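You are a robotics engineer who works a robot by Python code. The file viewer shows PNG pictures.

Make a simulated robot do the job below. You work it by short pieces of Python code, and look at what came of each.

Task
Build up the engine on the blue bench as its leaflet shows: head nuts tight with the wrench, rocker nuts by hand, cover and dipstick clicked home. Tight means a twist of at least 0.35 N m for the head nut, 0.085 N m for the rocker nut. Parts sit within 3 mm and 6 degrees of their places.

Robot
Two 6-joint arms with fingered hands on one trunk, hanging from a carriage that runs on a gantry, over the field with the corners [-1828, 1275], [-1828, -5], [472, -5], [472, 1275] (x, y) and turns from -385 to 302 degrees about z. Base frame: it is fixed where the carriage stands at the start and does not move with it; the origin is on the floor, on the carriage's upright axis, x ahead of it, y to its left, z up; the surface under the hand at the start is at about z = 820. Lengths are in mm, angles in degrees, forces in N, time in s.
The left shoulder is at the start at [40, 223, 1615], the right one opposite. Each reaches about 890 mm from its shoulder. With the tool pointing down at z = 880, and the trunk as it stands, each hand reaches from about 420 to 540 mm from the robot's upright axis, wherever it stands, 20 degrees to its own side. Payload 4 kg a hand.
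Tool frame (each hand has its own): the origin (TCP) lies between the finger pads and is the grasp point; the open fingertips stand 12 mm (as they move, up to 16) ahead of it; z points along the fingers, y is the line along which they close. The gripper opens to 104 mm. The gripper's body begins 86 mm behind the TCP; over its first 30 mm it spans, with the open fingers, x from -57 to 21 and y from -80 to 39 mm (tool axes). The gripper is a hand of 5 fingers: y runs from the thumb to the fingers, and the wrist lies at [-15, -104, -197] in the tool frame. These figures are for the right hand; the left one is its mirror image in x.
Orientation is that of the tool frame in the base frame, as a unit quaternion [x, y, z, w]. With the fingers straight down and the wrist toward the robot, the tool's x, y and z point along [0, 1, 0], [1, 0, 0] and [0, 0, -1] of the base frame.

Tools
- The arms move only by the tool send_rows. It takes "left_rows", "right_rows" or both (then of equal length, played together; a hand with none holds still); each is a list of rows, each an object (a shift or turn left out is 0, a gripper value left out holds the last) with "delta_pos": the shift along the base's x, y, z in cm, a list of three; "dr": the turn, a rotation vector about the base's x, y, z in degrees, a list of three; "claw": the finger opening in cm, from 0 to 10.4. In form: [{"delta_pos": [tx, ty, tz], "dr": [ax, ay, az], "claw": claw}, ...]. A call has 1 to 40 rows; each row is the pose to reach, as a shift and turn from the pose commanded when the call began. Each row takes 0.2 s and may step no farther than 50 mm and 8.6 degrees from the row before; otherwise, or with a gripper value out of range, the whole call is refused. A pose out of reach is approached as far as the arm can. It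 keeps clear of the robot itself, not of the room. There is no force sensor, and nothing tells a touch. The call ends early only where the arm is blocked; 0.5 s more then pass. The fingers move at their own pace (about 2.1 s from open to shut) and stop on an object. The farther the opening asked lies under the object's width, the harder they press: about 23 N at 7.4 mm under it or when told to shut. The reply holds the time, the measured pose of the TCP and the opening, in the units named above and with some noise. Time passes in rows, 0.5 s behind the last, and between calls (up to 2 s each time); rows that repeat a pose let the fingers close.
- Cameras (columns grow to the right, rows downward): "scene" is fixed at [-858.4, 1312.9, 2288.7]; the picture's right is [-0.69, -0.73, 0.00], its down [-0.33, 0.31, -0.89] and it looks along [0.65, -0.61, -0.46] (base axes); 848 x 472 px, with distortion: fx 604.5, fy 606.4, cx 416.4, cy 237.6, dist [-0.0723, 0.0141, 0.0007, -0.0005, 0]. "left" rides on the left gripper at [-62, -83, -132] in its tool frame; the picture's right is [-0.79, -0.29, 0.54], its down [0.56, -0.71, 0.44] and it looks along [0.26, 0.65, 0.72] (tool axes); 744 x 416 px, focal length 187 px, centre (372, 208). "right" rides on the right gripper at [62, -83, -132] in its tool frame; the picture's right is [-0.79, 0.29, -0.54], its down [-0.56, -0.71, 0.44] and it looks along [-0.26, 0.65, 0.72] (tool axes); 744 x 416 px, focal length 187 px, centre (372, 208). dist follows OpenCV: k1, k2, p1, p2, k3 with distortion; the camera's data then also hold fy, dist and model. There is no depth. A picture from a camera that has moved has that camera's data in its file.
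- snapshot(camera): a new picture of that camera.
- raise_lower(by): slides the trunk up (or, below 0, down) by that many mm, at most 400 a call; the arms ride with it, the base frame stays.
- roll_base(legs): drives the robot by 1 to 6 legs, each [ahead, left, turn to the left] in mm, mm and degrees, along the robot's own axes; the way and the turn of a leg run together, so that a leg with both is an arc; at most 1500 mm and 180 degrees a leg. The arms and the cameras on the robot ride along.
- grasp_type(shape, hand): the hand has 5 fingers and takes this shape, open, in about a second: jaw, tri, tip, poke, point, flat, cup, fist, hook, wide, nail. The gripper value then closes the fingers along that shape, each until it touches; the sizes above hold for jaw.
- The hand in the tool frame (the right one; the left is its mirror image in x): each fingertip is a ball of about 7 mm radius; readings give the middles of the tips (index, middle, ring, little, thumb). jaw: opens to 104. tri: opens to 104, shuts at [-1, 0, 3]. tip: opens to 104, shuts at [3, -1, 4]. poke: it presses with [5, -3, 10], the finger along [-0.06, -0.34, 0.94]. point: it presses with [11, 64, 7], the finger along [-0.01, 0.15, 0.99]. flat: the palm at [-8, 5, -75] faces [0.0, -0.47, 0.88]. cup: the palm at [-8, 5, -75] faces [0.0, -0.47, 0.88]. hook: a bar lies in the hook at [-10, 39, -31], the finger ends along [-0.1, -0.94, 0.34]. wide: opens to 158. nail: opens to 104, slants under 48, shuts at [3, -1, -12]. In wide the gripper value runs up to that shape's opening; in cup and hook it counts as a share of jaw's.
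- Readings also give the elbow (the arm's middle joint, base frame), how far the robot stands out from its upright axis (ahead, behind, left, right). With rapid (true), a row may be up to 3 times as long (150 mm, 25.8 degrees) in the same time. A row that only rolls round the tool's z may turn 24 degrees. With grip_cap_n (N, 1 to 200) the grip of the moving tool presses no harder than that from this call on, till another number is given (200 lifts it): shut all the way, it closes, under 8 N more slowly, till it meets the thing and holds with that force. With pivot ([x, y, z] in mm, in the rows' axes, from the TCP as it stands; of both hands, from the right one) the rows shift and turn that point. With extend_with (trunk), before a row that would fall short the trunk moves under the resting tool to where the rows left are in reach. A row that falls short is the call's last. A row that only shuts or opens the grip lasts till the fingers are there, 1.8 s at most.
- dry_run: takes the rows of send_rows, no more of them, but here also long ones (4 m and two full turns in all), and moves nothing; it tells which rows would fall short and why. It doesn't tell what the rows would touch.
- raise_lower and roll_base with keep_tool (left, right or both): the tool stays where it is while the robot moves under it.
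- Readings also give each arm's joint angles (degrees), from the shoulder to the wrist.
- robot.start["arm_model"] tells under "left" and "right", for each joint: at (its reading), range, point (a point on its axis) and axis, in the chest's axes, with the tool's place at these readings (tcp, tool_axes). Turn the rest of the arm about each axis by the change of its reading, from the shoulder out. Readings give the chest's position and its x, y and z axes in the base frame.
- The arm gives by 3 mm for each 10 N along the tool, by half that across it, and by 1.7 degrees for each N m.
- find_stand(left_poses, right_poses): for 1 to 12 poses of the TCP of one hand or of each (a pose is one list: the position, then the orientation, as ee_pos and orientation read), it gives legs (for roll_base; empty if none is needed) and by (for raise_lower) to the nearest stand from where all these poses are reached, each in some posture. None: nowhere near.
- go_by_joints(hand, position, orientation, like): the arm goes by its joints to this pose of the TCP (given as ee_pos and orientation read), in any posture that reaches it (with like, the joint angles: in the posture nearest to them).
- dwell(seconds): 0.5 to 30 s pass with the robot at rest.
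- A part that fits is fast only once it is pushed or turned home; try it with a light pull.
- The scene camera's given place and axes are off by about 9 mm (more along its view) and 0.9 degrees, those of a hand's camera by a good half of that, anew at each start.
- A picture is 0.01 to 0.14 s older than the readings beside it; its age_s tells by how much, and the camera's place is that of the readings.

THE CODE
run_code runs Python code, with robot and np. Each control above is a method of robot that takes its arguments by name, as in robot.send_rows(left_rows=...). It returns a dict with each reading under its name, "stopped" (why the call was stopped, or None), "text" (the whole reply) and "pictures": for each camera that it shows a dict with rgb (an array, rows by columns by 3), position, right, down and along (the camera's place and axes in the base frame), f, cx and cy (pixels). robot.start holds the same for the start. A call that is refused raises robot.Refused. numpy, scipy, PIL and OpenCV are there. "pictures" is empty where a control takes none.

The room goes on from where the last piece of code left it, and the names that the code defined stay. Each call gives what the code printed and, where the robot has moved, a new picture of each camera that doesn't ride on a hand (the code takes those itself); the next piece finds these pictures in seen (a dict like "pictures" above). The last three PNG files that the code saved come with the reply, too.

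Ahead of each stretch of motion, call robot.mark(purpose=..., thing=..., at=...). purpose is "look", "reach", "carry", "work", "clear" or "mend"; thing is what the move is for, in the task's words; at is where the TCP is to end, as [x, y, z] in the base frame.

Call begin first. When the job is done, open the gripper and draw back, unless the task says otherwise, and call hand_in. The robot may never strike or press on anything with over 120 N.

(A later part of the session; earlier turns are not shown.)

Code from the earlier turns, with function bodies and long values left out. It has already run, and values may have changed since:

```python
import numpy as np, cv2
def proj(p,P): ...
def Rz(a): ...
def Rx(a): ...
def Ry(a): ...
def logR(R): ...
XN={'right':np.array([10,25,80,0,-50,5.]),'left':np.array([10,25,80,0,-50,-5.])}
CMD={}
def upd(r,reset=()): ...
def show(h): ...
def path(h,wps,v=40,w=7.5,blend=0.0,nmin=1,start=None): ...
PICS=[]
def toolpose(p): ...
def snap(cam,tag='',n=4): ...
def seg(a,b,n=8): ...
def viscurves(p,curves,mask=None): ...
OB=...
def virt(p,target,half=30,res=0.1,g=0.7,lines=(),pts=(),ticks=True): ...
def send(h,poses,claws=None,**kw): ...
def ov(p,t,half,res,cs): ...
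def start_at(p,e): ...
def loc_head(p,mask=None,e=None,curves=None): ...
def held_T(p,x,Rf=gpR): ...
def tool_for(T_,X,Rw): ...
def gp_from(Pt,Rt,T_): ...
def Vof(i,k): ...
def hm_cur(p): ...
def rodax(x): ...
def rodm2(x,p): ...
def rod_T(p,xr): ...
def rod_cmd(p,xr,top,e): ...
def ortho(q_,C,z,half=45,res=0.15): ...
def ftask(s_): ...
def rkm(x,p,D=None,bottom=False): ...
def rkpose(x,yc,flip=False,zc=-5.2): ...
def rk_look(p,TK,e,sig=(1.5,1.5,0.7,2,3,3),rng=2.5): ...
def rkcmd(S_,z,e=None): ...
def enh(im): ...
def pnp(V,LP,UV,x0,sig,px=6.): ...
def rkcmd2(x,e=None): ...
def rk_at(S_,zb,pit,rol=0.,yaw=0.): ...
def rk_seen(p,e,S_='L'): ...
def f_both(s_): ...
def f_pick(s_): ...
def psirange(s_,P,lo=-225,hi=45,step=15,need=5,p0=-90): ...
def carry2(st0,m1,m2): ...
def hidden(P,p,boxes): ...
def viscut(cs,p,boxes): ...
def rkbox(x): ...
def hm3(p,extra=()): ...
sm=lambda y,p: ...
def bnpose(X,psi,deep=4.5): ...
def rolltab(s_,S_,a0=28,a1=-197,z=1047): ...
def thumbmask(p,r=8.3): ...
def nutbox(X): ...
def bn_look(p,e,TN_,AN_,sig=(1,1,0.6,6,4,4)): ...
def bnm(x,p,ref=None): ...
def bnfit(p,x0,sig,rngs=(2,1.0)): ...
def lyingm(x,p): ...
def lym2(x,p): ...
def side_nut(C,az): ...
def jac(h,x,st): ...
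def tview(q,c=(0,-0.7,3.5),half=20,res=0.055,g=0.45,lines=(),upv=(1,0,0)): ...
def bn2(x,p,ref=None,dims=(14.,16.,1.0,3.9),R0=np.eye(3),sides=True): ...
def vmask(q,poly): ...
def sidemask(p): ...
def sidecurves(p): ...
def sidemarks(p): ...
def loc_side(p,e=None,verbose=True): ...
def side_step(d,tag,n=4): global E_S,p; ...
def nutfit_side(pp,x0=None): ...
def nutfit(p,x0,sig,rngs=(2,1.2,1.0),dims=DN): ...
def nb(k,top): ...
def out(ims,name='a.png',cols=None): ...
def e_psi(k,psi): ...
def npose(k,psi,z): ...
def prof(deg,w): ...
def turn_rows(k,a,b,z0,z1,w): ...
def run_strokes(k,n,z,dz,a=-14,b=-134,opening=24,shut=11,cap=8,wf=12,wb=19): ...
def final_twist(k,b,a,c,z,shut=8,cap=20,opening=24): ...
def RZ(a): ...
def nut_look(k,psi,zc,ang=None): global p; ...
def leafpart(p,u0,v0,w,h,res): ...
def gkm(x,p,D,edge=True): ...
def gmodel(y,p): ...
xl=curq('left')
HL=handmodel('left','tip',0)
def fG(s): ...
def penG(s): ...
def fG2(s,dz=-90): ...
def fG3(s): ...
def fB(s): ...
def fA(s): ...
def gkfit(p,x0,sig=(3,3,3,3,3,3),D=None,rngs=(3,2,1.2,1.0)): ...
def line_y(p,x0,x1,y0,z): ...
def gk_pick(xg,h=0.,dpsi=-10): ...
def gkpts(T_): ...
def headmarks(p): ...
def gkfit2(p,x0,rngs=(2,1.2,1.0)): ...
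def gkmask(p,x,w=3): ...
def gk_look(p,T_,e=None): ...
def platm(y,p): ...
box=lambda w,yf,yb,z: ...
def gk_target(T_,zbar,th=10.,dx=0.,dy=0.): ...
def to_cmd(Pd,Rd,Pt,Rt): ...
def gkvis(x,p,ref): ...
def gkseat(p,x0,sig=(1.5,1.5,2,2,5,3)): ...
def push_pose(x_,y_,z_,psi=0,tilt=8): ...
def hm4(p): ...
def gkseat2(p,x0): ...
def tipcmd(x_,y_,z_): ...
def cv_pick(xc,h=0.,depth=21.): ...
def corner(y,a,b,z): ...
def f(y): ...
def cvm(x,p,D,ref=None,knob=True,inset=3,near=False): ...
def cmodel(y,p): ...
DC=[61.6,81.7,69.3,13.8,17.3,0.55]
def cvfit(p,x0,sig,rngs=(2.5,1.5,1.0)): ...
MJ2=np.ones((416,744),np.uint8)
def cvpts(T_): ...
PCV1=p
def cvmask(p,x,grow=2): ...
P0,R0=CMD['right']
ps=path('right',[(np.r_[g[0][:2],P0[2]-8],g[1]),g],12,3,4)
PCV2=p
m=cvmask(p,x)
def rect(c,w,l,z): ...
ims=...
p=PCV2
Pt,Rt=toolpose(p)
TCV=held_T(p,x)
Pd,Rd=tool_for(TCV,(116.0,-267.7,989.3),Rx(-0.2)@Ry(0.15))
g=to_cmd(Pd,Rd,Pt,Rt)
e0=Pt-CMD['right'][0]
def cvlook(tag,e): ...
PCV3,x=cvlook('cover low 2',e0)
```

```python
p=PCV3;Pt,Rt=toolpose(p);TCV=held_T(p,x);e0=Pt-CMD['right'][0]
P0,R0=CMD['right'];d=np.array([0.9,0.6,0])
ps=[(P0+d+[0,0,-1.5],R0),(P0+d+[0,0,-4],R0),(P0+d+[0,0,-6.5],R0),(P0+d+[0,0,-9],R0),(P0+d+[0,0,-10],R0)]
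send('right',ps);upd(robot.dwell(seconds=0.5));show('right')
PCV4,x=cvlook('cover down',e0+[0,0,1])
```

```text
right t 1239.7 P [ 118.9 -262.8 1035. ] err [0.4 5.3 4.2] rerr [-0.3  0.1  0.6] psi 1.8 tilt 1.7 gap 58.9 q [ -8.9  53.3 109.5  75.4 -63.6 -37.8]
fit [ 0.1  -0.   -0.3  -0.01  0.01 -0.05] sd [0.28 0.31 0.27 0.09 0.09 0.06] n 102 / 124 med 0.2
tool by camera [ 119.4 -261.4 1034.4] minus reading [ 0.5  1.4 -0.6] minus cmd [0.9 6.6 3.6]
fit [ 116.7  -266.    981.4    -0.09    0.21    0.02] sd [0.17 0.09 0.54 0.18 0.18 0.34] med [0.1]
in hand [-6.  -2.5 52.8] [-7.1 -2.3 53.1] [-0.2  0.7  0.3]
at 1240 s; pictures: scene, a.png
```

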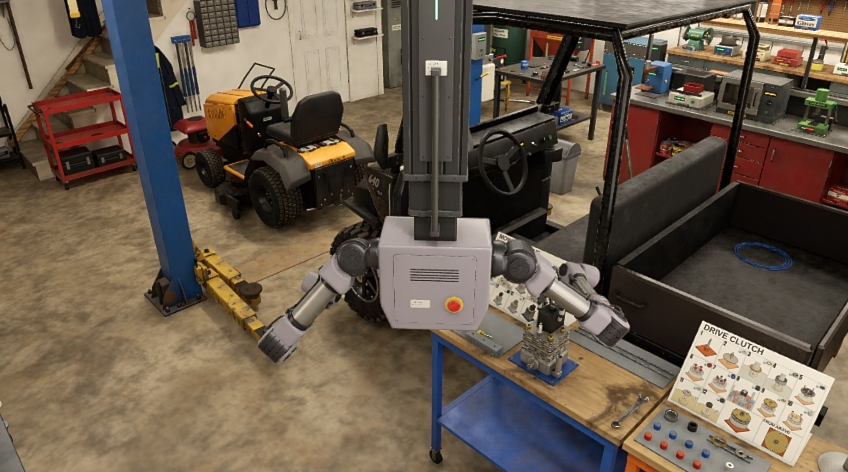

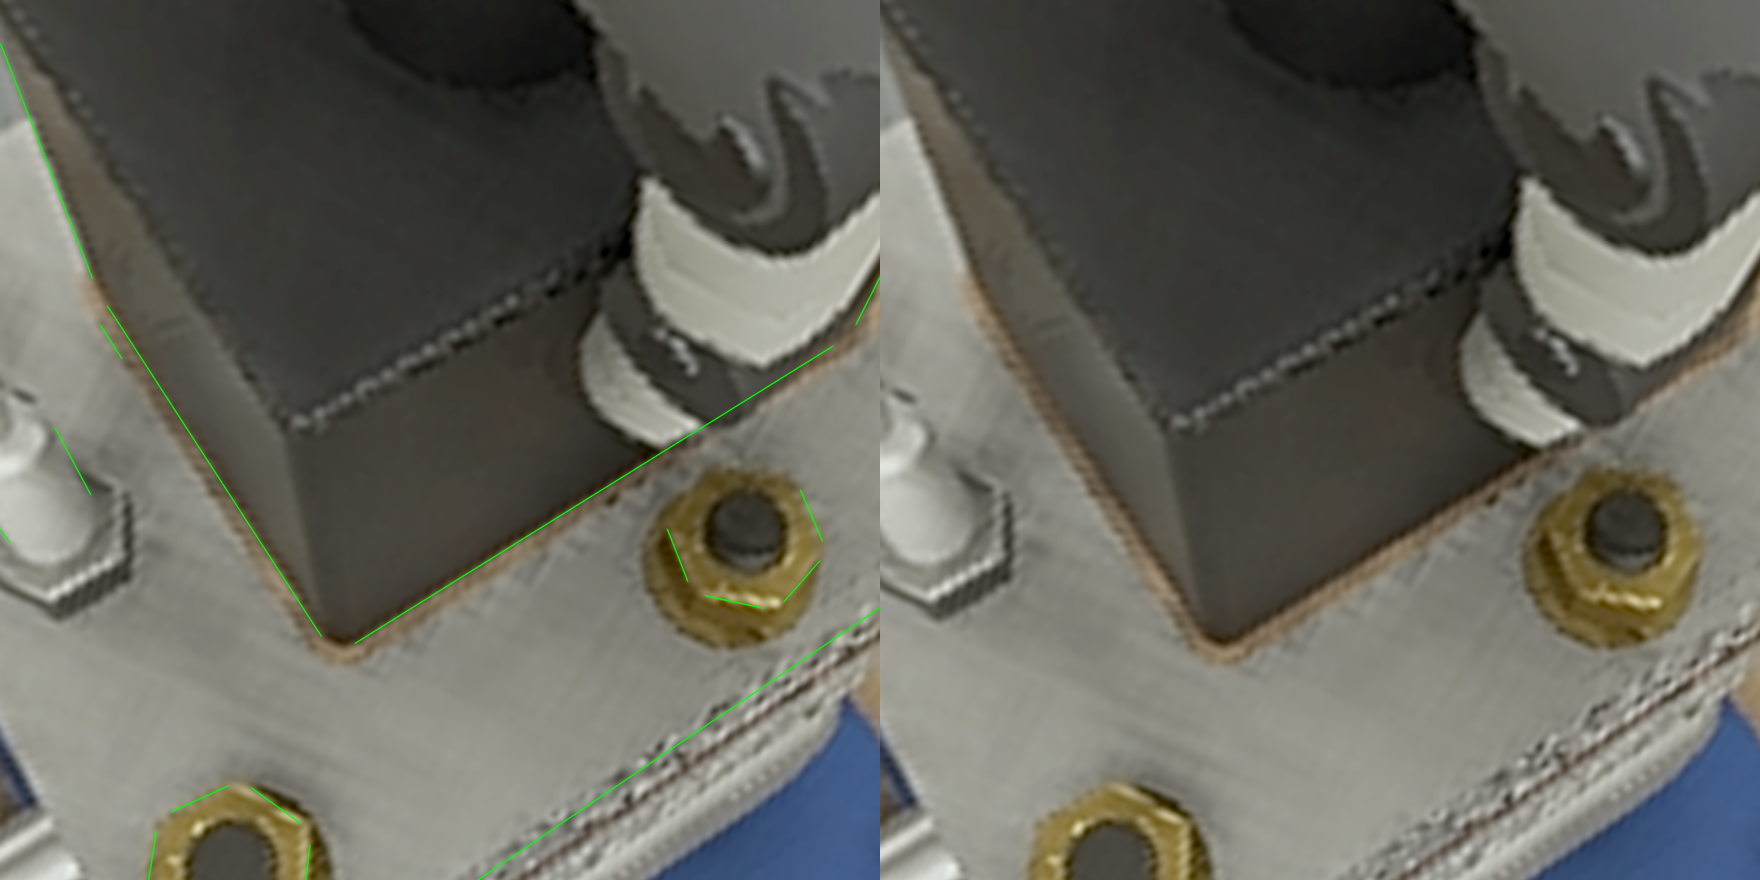

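```python
p=PCV4;Pt,Rt=toolpose(p);TCV=held_T(p,x);e0=Pt-CMD['right'][0];XCV4=x
P0,R0=CMD['right'];PCV0=(P0.copy(),R0)
robot.mark(purpose='work',thing='cover',at=[119,-262,1028])
ps=[(P0+[0,0,-z],R0) for z in(2.5,5,7,8,8)]
send('right',ps);upd(robot.dwell(seconds=0.5));show('right')
PCV5,x=cvlook('cover pressed',e0+[0,0,6])
```

```text
right t 1241.7 P [ 117.9 -263.8 1028.3] err [-0.6  4.3  5.5] rerr [-0.6  0.1  0.6] psi 1.8 tilt 1.4 gap 58.1 q [ -8.5  51.9 108.6  74.5 -64.1 -38.7]
fit [ 0.1  -0.03 -0.42 -0.01  0.02 -0.02] sd [0.27 0.3  0.26 0.09 0.09 0.06] n 111 / 124 med 0.25
tool by camera [ 119.4 -262.5 1028.8] minus reading [1.5 1.3 0.5] minus cmd [0.9 5.5 6.1]
fit [ 117.17 -266.38  978.14   -0.06    0.34    2.07] sd [0.19 0.1  0.68 0.2  0.23 0.43] med [0.08]
in hand [-5.  -1.9 50.6] [-6.  -2.5 52.8] [ 2.   0.4 -0.2]
at 1242 s; pictures: scene, a.png
```

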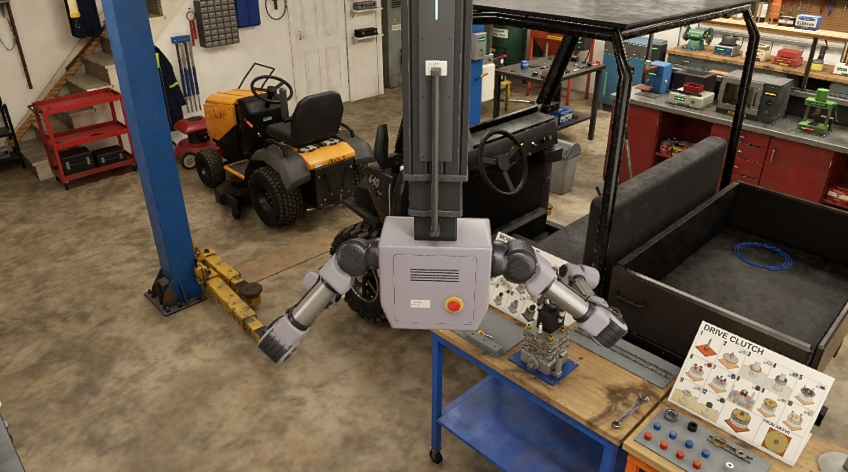

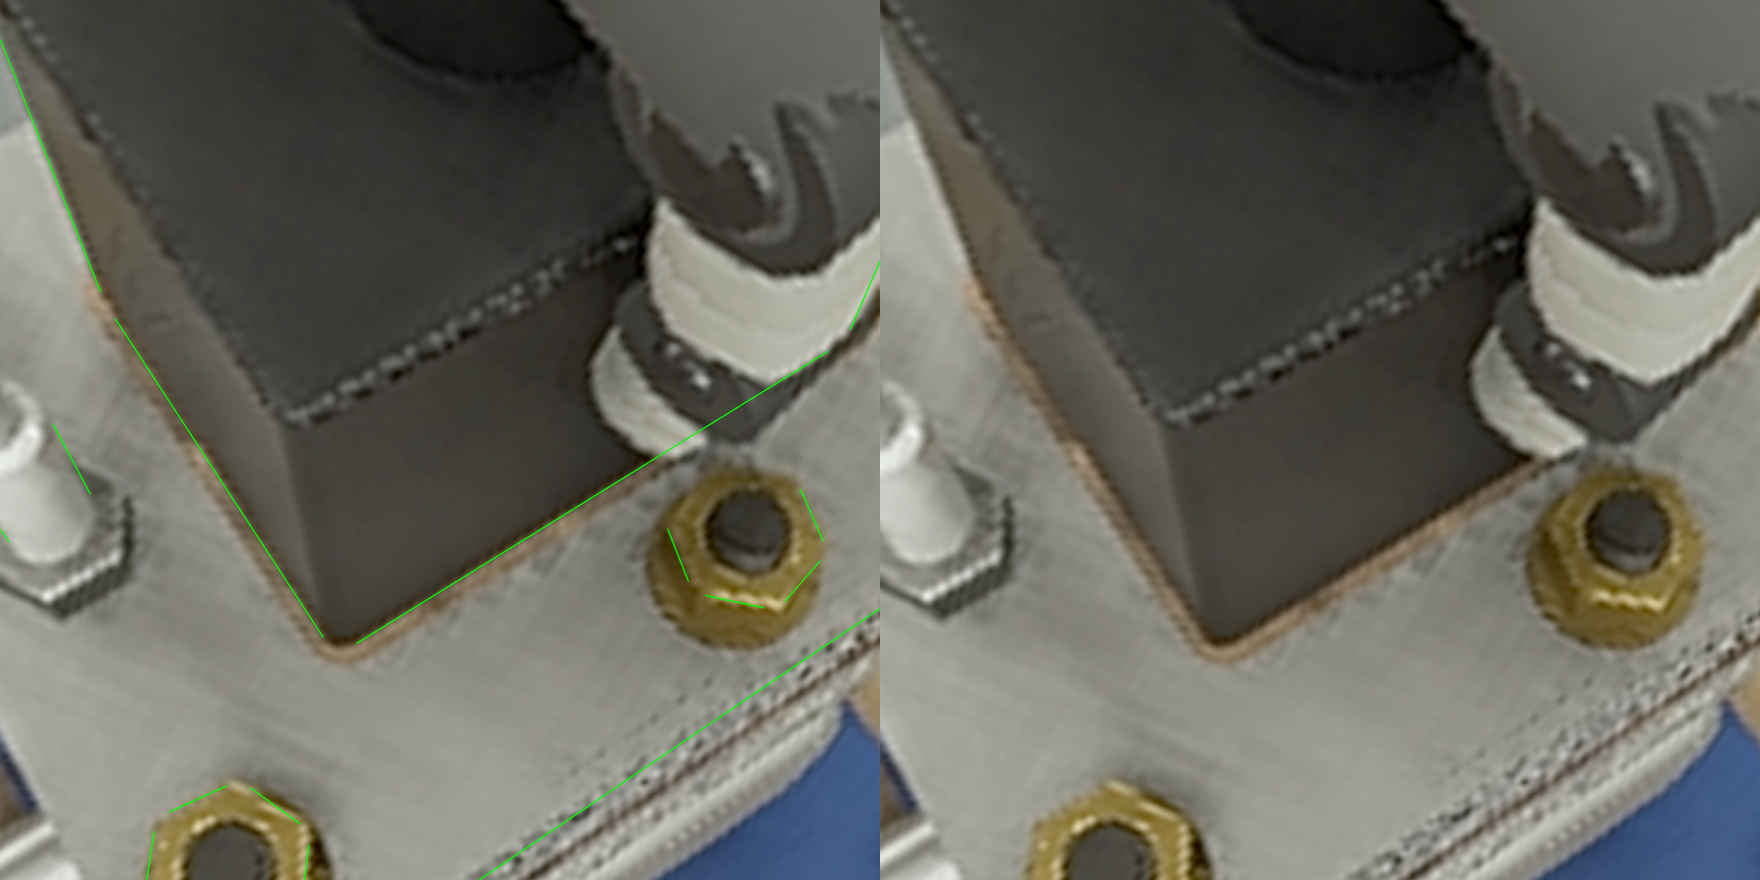

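```python
print(np.array(PCV4['tips']));print(np.array(PCV5['tips']))
p=PCV5;x=cvfit(p,XCV4,[1,1,1,0.5,0.5,0.3],rngs=(1.5,1.0));print(x,held_T(p,x)[0])
p=PCV4;x4=cvfit(p,XCV4,[1,1,1,0.5,0.5,0.3],rngs=(1.5,1.0));print(x4,held_T(p,x4)[0])
out([ov(PCV4,np.array([110,-255,1030.]),65,0.16,cvm(XCV4,PCV4,DC)),ov(PCV5,np.array([110,-255,1030.]),65,0.16,cvm(XCV4,PCV5,DC))])
```

```text
[[  9.1  36.5   3.4]
 [ -9.   35.9   4.1]
 [-28.6  35.7  -0.3]
 [-49.3  33.4 -13. ]
 [  0.9 -37.9   3.2]]
[[  8.6  35.4   4. ]
 [ -9.   35.9   4.1]
 [-28.6  35.7  -0.3]
 [-50.4  33.6 -11.9]
 [  0.3 -38.7   2.7]]
fit [ 116.31 -266.07  982.28   -0.19    0.08   -0.02] sd [0.16 0.08 0.43 0.17 0.2  0.24] med [0.09]
[ 116.3 -266.1  982.3   -0.2    0.1   -0. ] [-4.6 -2.8 46.5]
fit [ 116.7  -266.01  981.45   -0.12    0.18    0.  ] sd [0.17 0.08 0.45 0.17 0.17 0.23] med [0.09]
[ 116.7 -266.   981.5   -0.1    0.2    0. ] [-6.  -2.5 52.8]
at 1242 s; pictures: a.png
```

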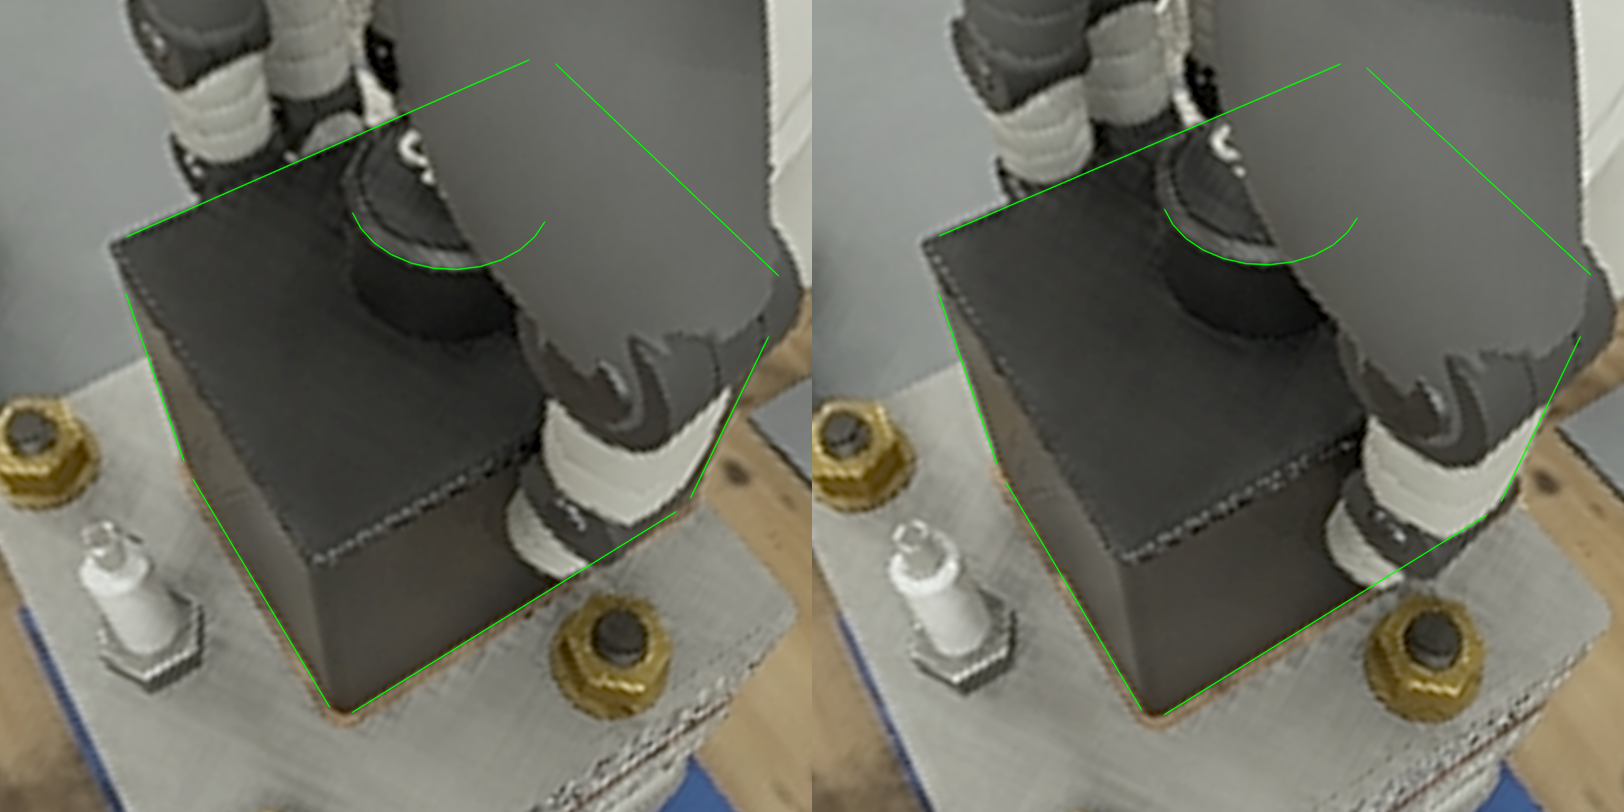

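```python
TCV=held_T(PCV5,np.r_[116.5,-266.05,981.8,-0.1,0.1,0]);P0,R0=CMD['right']
ps=[(P0+[0,0,z],R0) for z in(2.5,4.5,6,6)]
send('right',ps);upd(robot.dwell(seconds=0.5));show('right')
PCV6,x=cvlook('cover pull',[0.9,6,1.5])
```

```text
right t 1243.5 P [ 118.1 -264.6 1029.5] err [-0.4  3.5  0.7] rerr [-0.4  0.2  0.4] psi 1.6 tilt 1.7 gap 59.2 q [ -8.6  52.3 108.8  74.7 -64.  -38.2]
fit [ 0.13  0.09  0.03 -0.01  0.03 -0.04] sd [0.28 0.3  0.26 0.09 0.09 0.05] n 107 / 124 med 0.2
tool by camera [ 119.1 -261.9 1030.1] minus reading [1.  2.7 0.6] minus cmd [0.6 6.1 1.4]
fit [ 116.39 -265.95  982.31   -0.17    0.16    0.01] sd [0.16 0.09 0.51 0.19 0.2  0.36] med [0.09]
in hand [-5.3 -2.3 47.7] [-4.6 -2.6 46.9] [-0.2 -0.1 -0.1]
at 1244 s; pictures: scene, a.png
```

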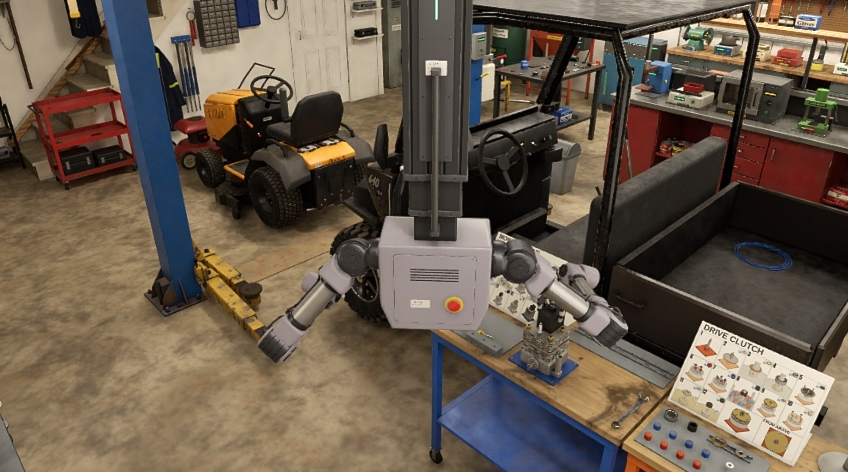

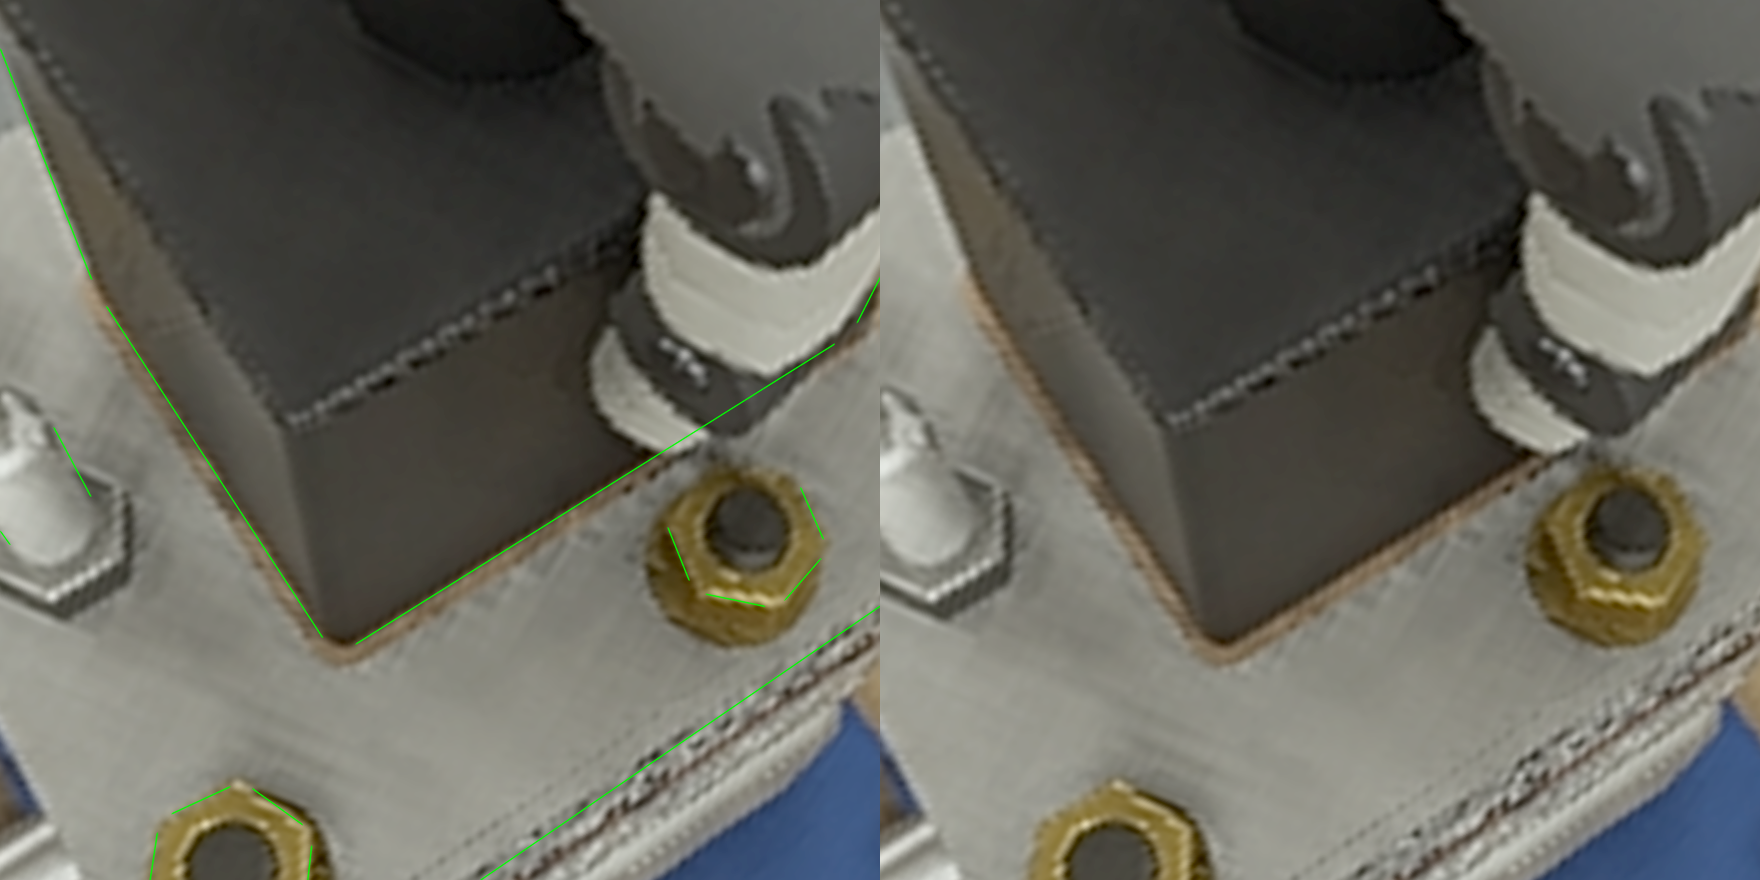

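```python
P0,R0=CMD['right']
send('right',[(P0+[0,0,z],R0) for z in(1.5,3,3)]);upd(robot.dwell(seconds=0.5));show('right')
TCV=held_T(PCV6,x)
PCV7,x=cvlook('cover pull 2',[0.6,6,0.5])
```

```text
right t 1245.1 P [ 117.1 -264.1 1031.7] err [-1.4  4.  -0.1] rerr [-0.4 -0.   0.6] psi 1.8 tilt 1.7 gap 58.5 q [ -8.8  52.8 108.9  75.2 -63.8 -38.2]
fit [ 0.02 -0.02 -0.06  0.   -0.01 -0.01] sd [0.28 0.3  0.28 0.09 0.09 0.06] n 100 / 124 med 0.21
tool by camera [ 118.3 -262.  1031.5] minus reading [ 1.2  2.1 -0.2] minus cmd [-0.2  6.1 -0.2]
fit [ 116.3  -265.88  982.4    -0.04    0.36   -0.24] sd [0.17 0.09 0.53 0.19 0.2  0.36] med [0.07]
in hand [-5.4 -1.7 49. ] [-5.3 -2.3 47.7] [-0.1  0.   0. ]
at 1245 s; pictures: scene, a.png
```

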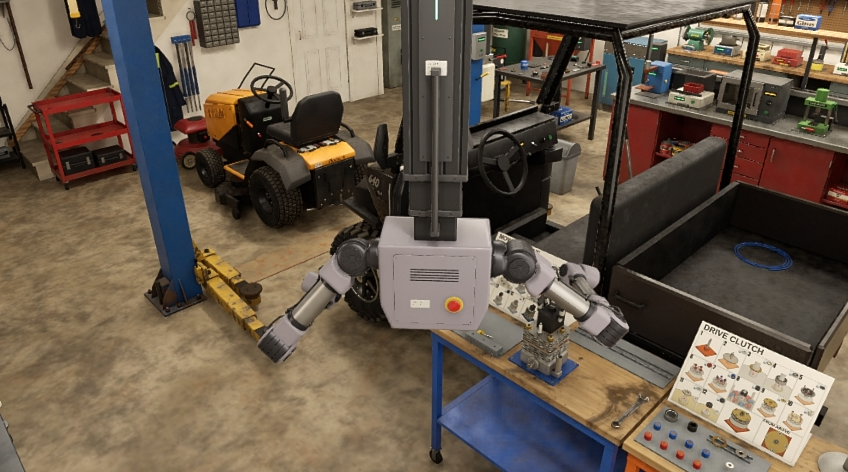

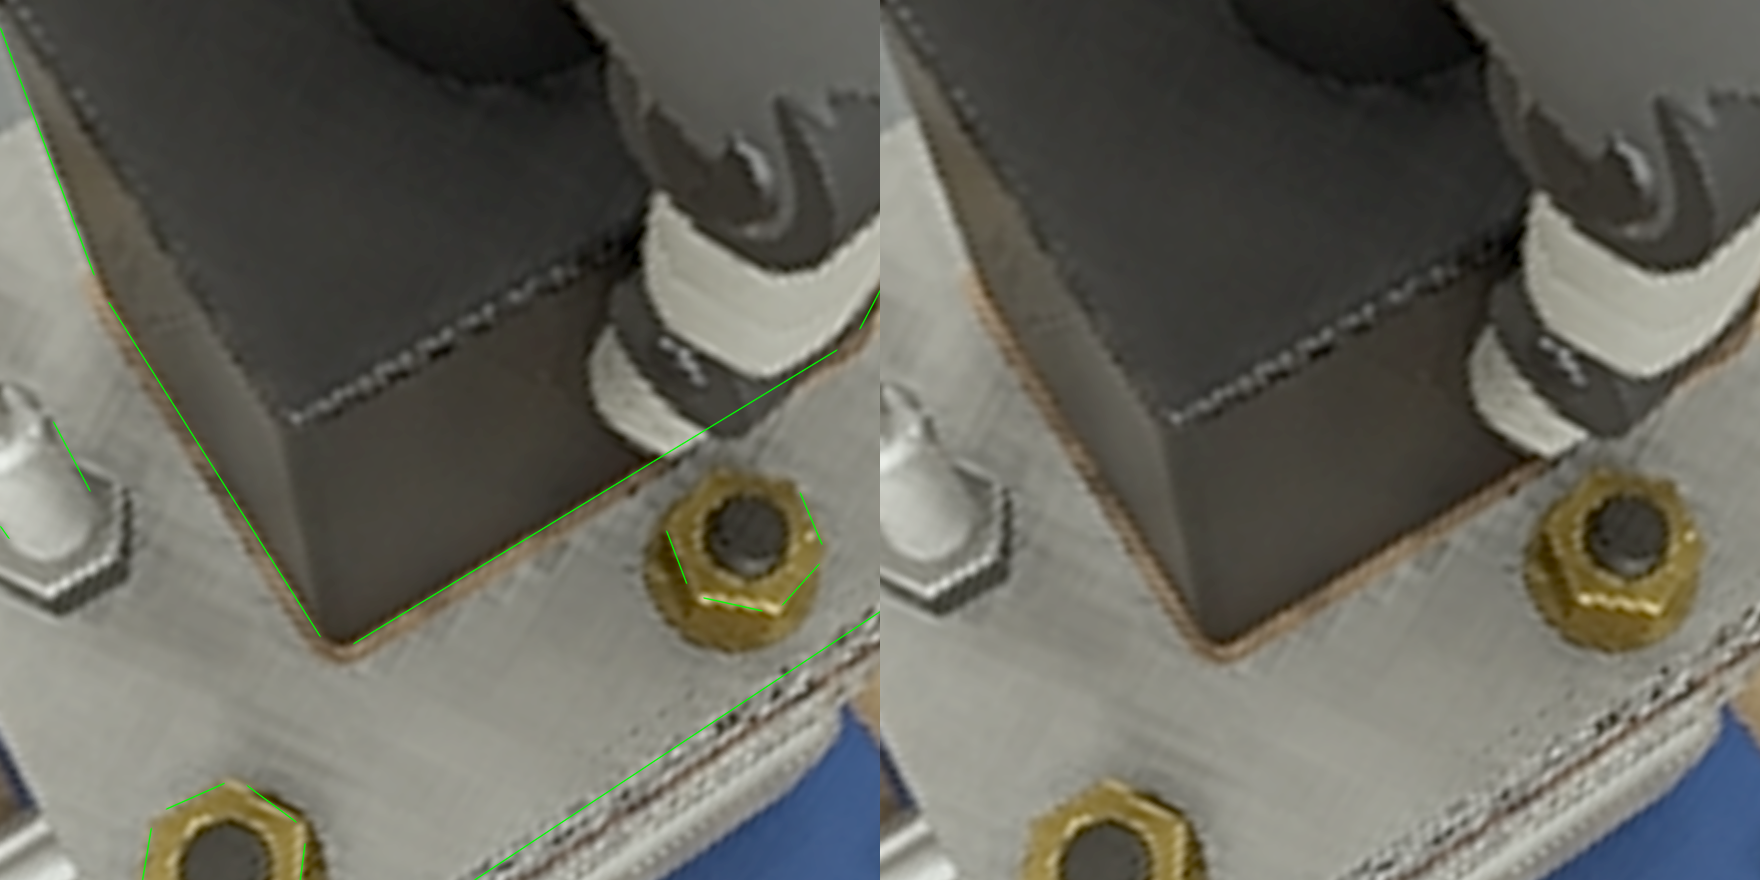

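```python
XCV=np.r_[116.4,-266.0,981.8,0,0,0]
print(OB['dip'],OB['holder'],OB['tube'],OB['tray'],OB['block'],OB['head'],OB['foot'],OB['plate'])
byid={p.get('id'):p for p in PICS}
tg=np.array([385,-197,835.]);L=[]
for p in PICS:
    if p['cam']=='scene': continue
    d=tg-p['position'];n=np.linalg.norm(d)
    if d@p['along']<0.3*n: continue
    uv=proj(p,tg[None])[0]
    if 5<uv[0]<740 and 5<uv[1]<410 and n<330: L.append((round(n),p.get('id'),p['cam'],p.get('tag'),np.round(p['position']).tolist(),np.round(uv).tolist()))
for l in sorted(L)[:45]: print(l)
```

```text
('b', array([ 370., -190.,  830.]), array([50., 12.,  8.]), array([[1., 0., 0.],
       [0., 1., 0.],
       [0., 0., 1.]])) ('b', array([ 342.5, -167.5,  834. ]), array([82.5, 20.5, 14. ]), array([[1., 0., 0.],
       [0., 1., 0.],
       [0., 0., 1.]])) ('c', array([  29.4, -214.3,  869.5]), array([12. , 49.5]), None) ('b', array([ 422.5, -251.5,  822. ]), array([167.5, 108.5,   2. ]), array([[1., 0., 0.],
       [0., 1., 0.],
       [0., 0., 1.]])) ('b', array([ 116. , -250.5,  877. ]), array([66. , 67.5, 57. ]), array([[1., 0., 0.],
       [0., 1., 0.],
       [0., 0., 1.]])) ('b', array([ 116.1, -249.4,  957.7]), array([62., 63., 22.]), array([[1., 0., 0.],
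       [0., 1., 0.],
       [0., 0., 1.]])) ('b', array([  34.5, -214.3,  838. ]), array([16.5, 11.8, 12. ]), array([[1., 0., 0.],
       [0., 1., 0.],
       [0., 0., 1.]])) ('b', array([ 116. , -250.5,  823.5]), array([104. ,  82.5,   3.5]), array([[1., 0., 0.],
       [0., 1., 0.],
       [0., 0., 1.]]))
(146, 326, 'right', 'rk1 grip', [379.0, -162.0, 977.0], [274.0, 262.0])
(158, 364, 'right', 'blk2 grip', [368.0, -264.0, 977.0], [319.0, 394.0])
(166, 337, 'right', 'blk1 grip', [469.0, -187.0, 978.0], [350.0, 375.0])
(173, 8, 'left', '', [415.0, -173.0, 1004.0], [524.0, 263.0])
(173, 10, 'left', '', [415.0, -172.0, 1004.0], [524.0, 262.0])
(175, 325, 'right', 'rk1 hover', [378.0, -160.0, 1005.0], [269.0, 268.0])
(178, 190, 'right', '', [432.0, -138.0, 996.0], [441.0, 369.0])
(179, 189, 'right', '', [433.0, -138.0, 997.0], [442.0, 371.0])
(182, 140, 'left', '', [479.0, -184.0, 990.0], [562.0, 353.0])
(182, 141, 'left', '', [479.0, -185.0, 991.0], [561.0, 353.0])
(185, 363, 'right', 'blk2 hover', [359.0, -272.0, 1002.0], [322.0, 388.0])
(192, 336, 'right', 'blk1 hover', [469.0, -188.0, 1007.0], [334.0, 370.0])
(195, 188, 'right', '', [433.0, -136.0, 1014.0], [431.0, 367.0])
(197, 139, 'left', '', [478.0, -184.0, 1008.0], [544.0, 349.0])
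(234, 320, 'right', 'rod2 pinch', [338.0, -80.0, 1032.0], [363.0, 271.0])
(234, 321, 'right', 'rod2 pinch', [338.0, -80.0, 1032.0], [363.0, 271.0])
(253, 315, 'right', 'rod1 pinch', [290.0, -77.0, 1036.0], [359.0, 228.0])
(259, 260, 'right', '', [302.0, -152.0, 1076.0], [608.0, 31.0])
(260, 7, 'left', '', [388.0, -231.0, 1093.0], [518.0, 361.0])
(260, 261, 'right', '', [299.0, -153.0, 1076.0], [601.0, 47.0])
(261, 319, 'right', 'rod2 hover', [338.0, -80.0, 1063.0], [350.0, 275.0])
(262, 259, 'right', '', [296.0, -139.0, 1074.0], [605.0, 62.0])
(264, 332, 'right', 'rk2 grip', [335.0, -414.0, 977.0], [478.0, 375.0])
(266, 237, 'right', '', [265.0, -177.0, 1072.0], [608.0, 102.0])
(267, 236, 'right', '', [265.0, -177.0, 1072.0], [608.0, 102.0])
(269, 241, 'right', '', [262.0, -172.0, 1073.0], [609.0, 101.0])
(269, 242, 'right', '', [262.0, -172.0, 1073.0], [609.0, 101.0])
(269, 247, 'right', '', [279.0, -194.0, 1082.0], [633.0, 17.0])
(270, 238, 'right', '', [265.0, -176.0, 1076.0], [605.0, 101.0])
(272, 258, 'right', '', [283.0, -120.0, 1075.0], [588.0, 107.0])
(273, 235, 'right', '', [271.0, -179.0, 1082.0], [602.0, 90.0])
(276, 246, 'right', '', [264.0, -175.0, 1082.0], [614.0, 80.0])
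(278, 314, 'right', 'rod1 hover', [289.0, -77.0, 1067.0], [348.0, 235.0])
(281, 243, 'right', '', [253.0, -170.0, 1082.0], [588.0, 113.0])
(283, 244, 'right', '', [251.0, -165.0, 1082.0], [592.0, 120.0])
(285, 257, 'right', '', [265.0, -100.0, 1075.0], [564.0, 150.0])
(286, 245, 'right', '', [245.0, -162.0, 1082.0], [592.0, 125.0])
(295, 331, 'right', 'rk2 hover', [334.0, -416.0, 1025.0], [439.0, 366.0])
(297, 239, 'right', '', [255.0, -189.0, 1101.0], [554.0, 121.0])
(302, 240, 'right', '', [259.0, -194.0, 1110.0], [555.0, 137.0])
(312, 138, 'left', '', [480.0, -183.0, 1132.0], [483.0, 343.0])
(316, 26, 'left', '', [127.0, -76.0, 972.0], [268.0, 242.0])
(325, 25, 'left', '', [129.0, -75.0, 994.0], [282.0, 247.0])
(326, 253, 'right', '', [210.0, -69.0, 1078.0], [470.0, 213.0])
(329, 254, 'right', '', [202.0, -66.0, 1076.0], [471.0, 214.0])
at 1245 s; pictures: none, as the robot has not moved
```

```python
ims=[]
for i in (326,364,337,8,190,140,363,336):
    im=virt(byid[i],(372,-197,832),62,0.26,g=0.8);cv2.putText(im,str(i),(5,20),0,0.7,(255,255,0),2);ims.append(im)
out(ims,cols=4)
```

```text
at 1245 s; pictures: a.png
```

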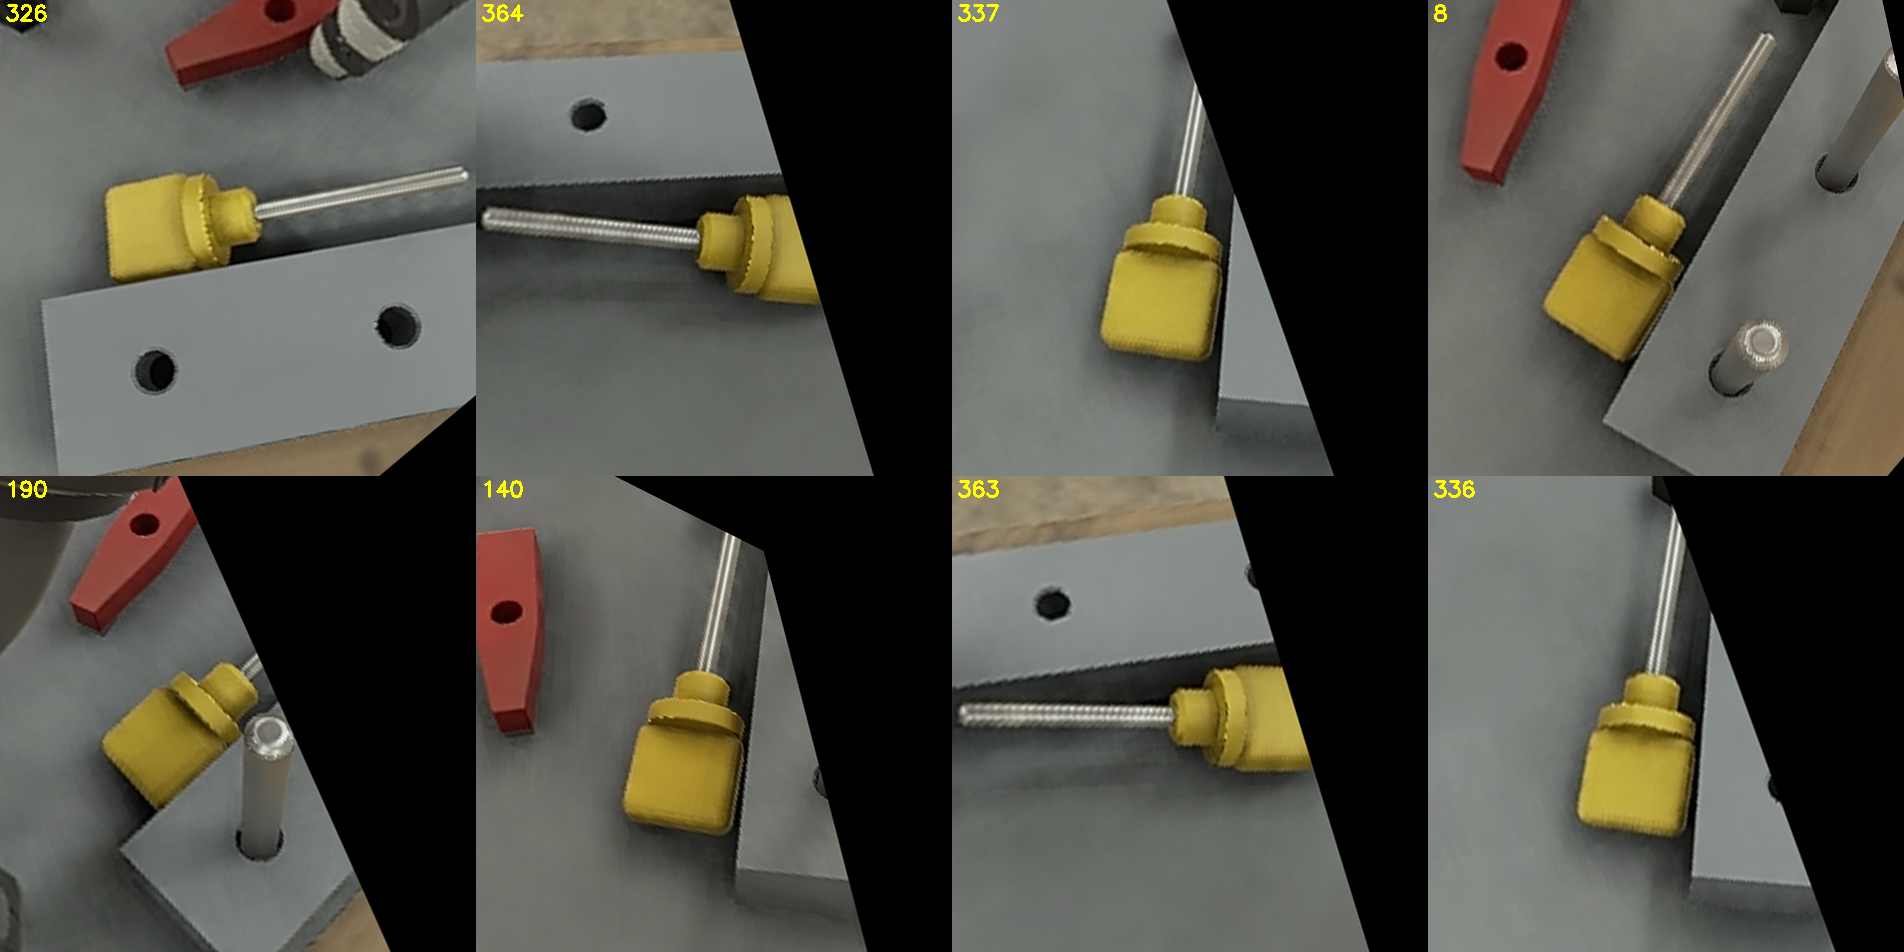

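```python
from scipy.spatial import ConvexHull
from scipy.optimize import least_squares
try:
    from skimage import measure as skm
except Exception as e: skm=None
print(skm)
def dsR(x):  # local z = from blade toward paddle, local x = paddle width; x[3]=yaw of local z, x[4]=its elevation, x[5]=roll
    z=np.array([np.cos(np.radians(x[3]))*np.cos(np.radians(x[4])),np.sin(np.radians(x[3]))*np.cos(np.radians(x[4])),np.sin(np.radians(x[4]))])
    w=np.cross([0,0,1.],z);w/=np.linalg.norm(w);return np.c_[w,np.cross(z,w),z]@Rz(x[5])
_a=np.radians(np.arange(0,360,10));_cs=np.c_[np.cos(_a),np.sin(_a)]
_sp=np.array([[np.cos(a)*np.cos(b),np.sin(a)*np.cos(b),np.sin(b)] for a in np.radians(np.arange(0,360,22.5)) for b in np.radians([-90,-67,-45,-22,0,22,45,67,90])])
def dsparts(D):
    rp,Lp,rc,tc,W,Tq,Lq,rr=D[:8]
    cyl=lambda r,z0,z1,c=0.7:np.vstack([np.c_[_cs*(r-c),np.full(36,z0)],np.c_[_cs*r,np.full(36,z0+c)],np.c_[_cs*r,np.full(36,z1-c)],np.c_[_cs*(r-c),np.full(36,z1)]])
    pad=np.vstack([np.array([a*(W/2-rr),b*(Tq/2-rr),z])+rr*_sp[(_sp[:,0]*a>-1e-6)&(_sp[:,1]*b>-1e-6)&(_sp[:,2]*s>-1e-6)] for a in(1,-1) for b in(1,-1) for z,s in((tc+rr-1,-1),(tc+Lq-rr,1))])
    return [cyl(rp,-Lp,1),cyl(rc,0,tc),pad]
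def polysd(uv,Q):
    h=ConvexHull(uv);return (Q@h.equations[:,:2].T+h.equations[:,2]).max(1)
def ycontour(p,c,rad=60,thr=0.5):
    u,v=proj(p,np.array(c,float)[None])[0];u0,v0=max(int(u-rad),0),max(int(v-rad),0);a=p['rgb'][v0:int(v+rad),u0:int(u+rad)].astype(np.float32)
    k=6;a=cv2.resize(a,None,fx=k,fy=k,interpolation=cv2.INTER_CUBIC);y=(a[...,0]+a[...,1])/2-a[...,2];y=y/(cv2.dilate(y,np.ones((3*k+1,)*2,np.uint8))+8)*(cv2.dilate(y,np.ones((3*k+1,)*2,np.uint8))>40)*((a[...,0]-a[...,1])<45)
    m=(y>thr*0.92).astype(np.uint8);cs,_=cv2.findContours(m,cv2.RETR_EXTERNAL,cv2.CHAIN_APPROX_NONE)
    cc=np.array([(u-u0+0.5)*k,(v-v0+0.5)*k]);cs=[c_ for c_ in cs if len(c_)>100];c_=max(cs,key=lambda c_:cv2.pointPolygonTest(c_,(float(cc[0]),float(cc[1])),True))[::5,0]
    Q=(c_+0.5)/k-0.5+[u0,v0];return Q[(Q[:,0]>1)&(Q[:,0]<742)&(Q[:,1]>1)&(Q[:,1]<413)]
ids=[326,364,337,8,140,363,336,325,320]
CT={i:ycontour(byid[i],(392,-200,838)) for i in ids}
def dsres(p,Q,X,Rw,parts): return np.min([polysd(proj(p,X+q@Rw.T),Q) for q in parts],0)
x0=np.array([383,-200.5,836.5,0,6,0]);D0=np.array([6.5,10,12.5,5,26,12,22,3])
def f(y):
    x=y[:6];parts=dsparts(y[6:14]);o=[]
    for j,i in enumerate(ids):
        e=dsres(byid[i],CT[i],x[:3]+y[14+3*j:17+3*j],dsR(x),parts)/0.3;o.append(np.sign(e)*np.sqrt(np.log1p(e*e))*0.5)
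    return np.r_[np.concatenate(o),(x-x0)/[5,5,3,5,5,15],(y[6:14]-D0)/3,y[14:]/1.2]
s=least_squares(f,np.r_[x0,D0,np.zeros(3*len(ids))],diff_step=None,max_nfev=40);y=s.x
with np.printoptions(precision=2): print(y[:6],y[6:14],np.sqrt(np.diag(np.linalg.inv(s.jac.T@s.jac)))[:14]);print(y[14:].reshape(-1,3))
def dslines(p,X,Rw,D):
    L=[]
    for q in dsparts(D):
        W_=X+q@Rw.T;h=ConvexHull(proj(p,W_));L.append(W_[np.r_[h.vertices,h.vertices[0]]])
    return L+[np.array([X+Rw@[0,0,-D[1]],X+Rw@[0,0,-68]])]
ims=[]
for j,i in enumerate(ids[:8]):
    im=virt(byid[i],(372,-197,832),62,0.26,g=0.8,lines=dslines(byid[i],y[:3]+y[14+3*j:17+3*j],dsR(y[:6]),y[6:14]));ims.append(im)
out(ims,cols=4)
```

```text
None
[ 376.73 -201.36  838.17   -4.08  -12.84   -0.84] [ 6.73  9.22 11.75  6.33 24.98 12.95 21.73  2.95] [0.44 0.41 0.92 0.1  0.31 0.69 0.05 0.09 0.08 0.18 0.17 0.37 0.26 0.2 ]
[[-0.25 -0.28 -1.2 ]
 [ 0.75 -0.55  0.96]
 [ 0.06  0.63  0.4 ]
 [-0.24  0.49  0.76]
 [-0.22  0.31 -0.37]
 [-0.33 -0.62  1.47]
 [-0.7  -0.11 -0.29]
 [-0.47 -0.03 -1.4 ]
 [ 1.03  0.12 -0.06]]
at 1245 s; pictures: a.png
```

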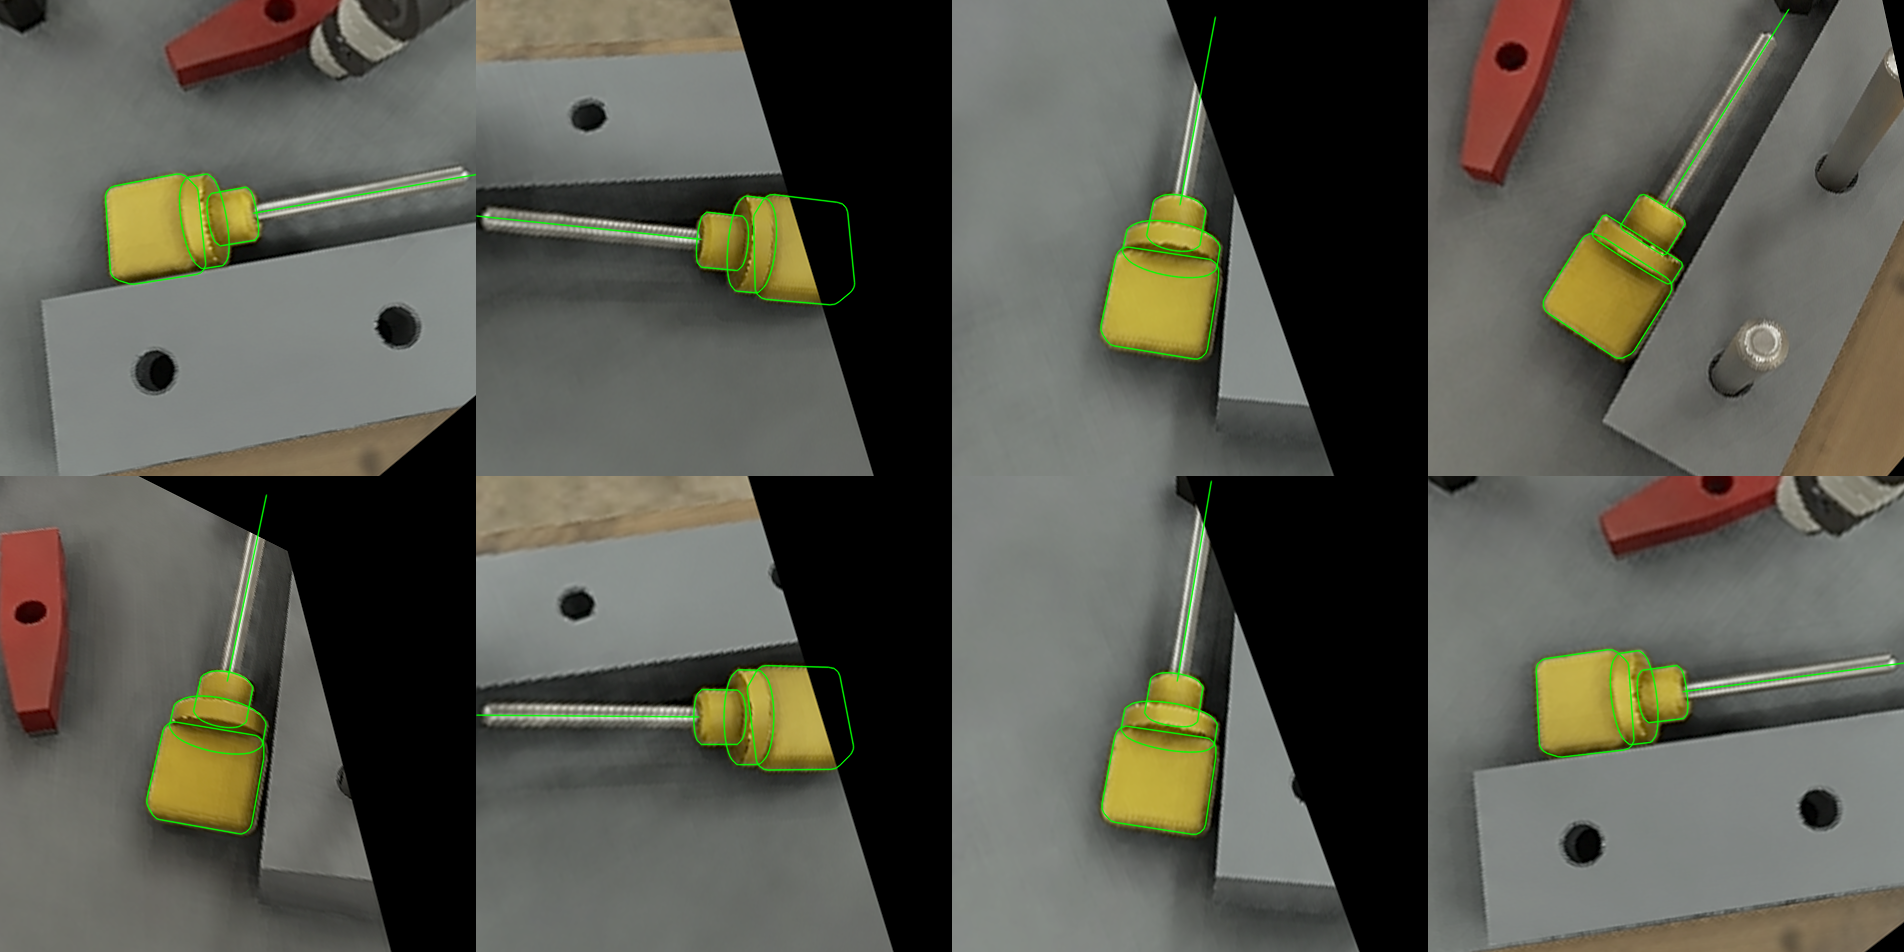

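```python
XDS=y[:6].copy();DDS=y[6:14].copy()
print(xl,HL if not isinstance(HL,tuple) else 'model')
print(XN)
```

```text
[-24.6  41.8 123.8  22.9 -35.9  24.4] model
{'right': array([ 10.,  25.,  80.,   0., -50.,   5.]), 'left': array([ 10.,  25.,  80.,   0., -50.,  -5.])}
at 1245 s; pictures: none, as the robot has not moved
```

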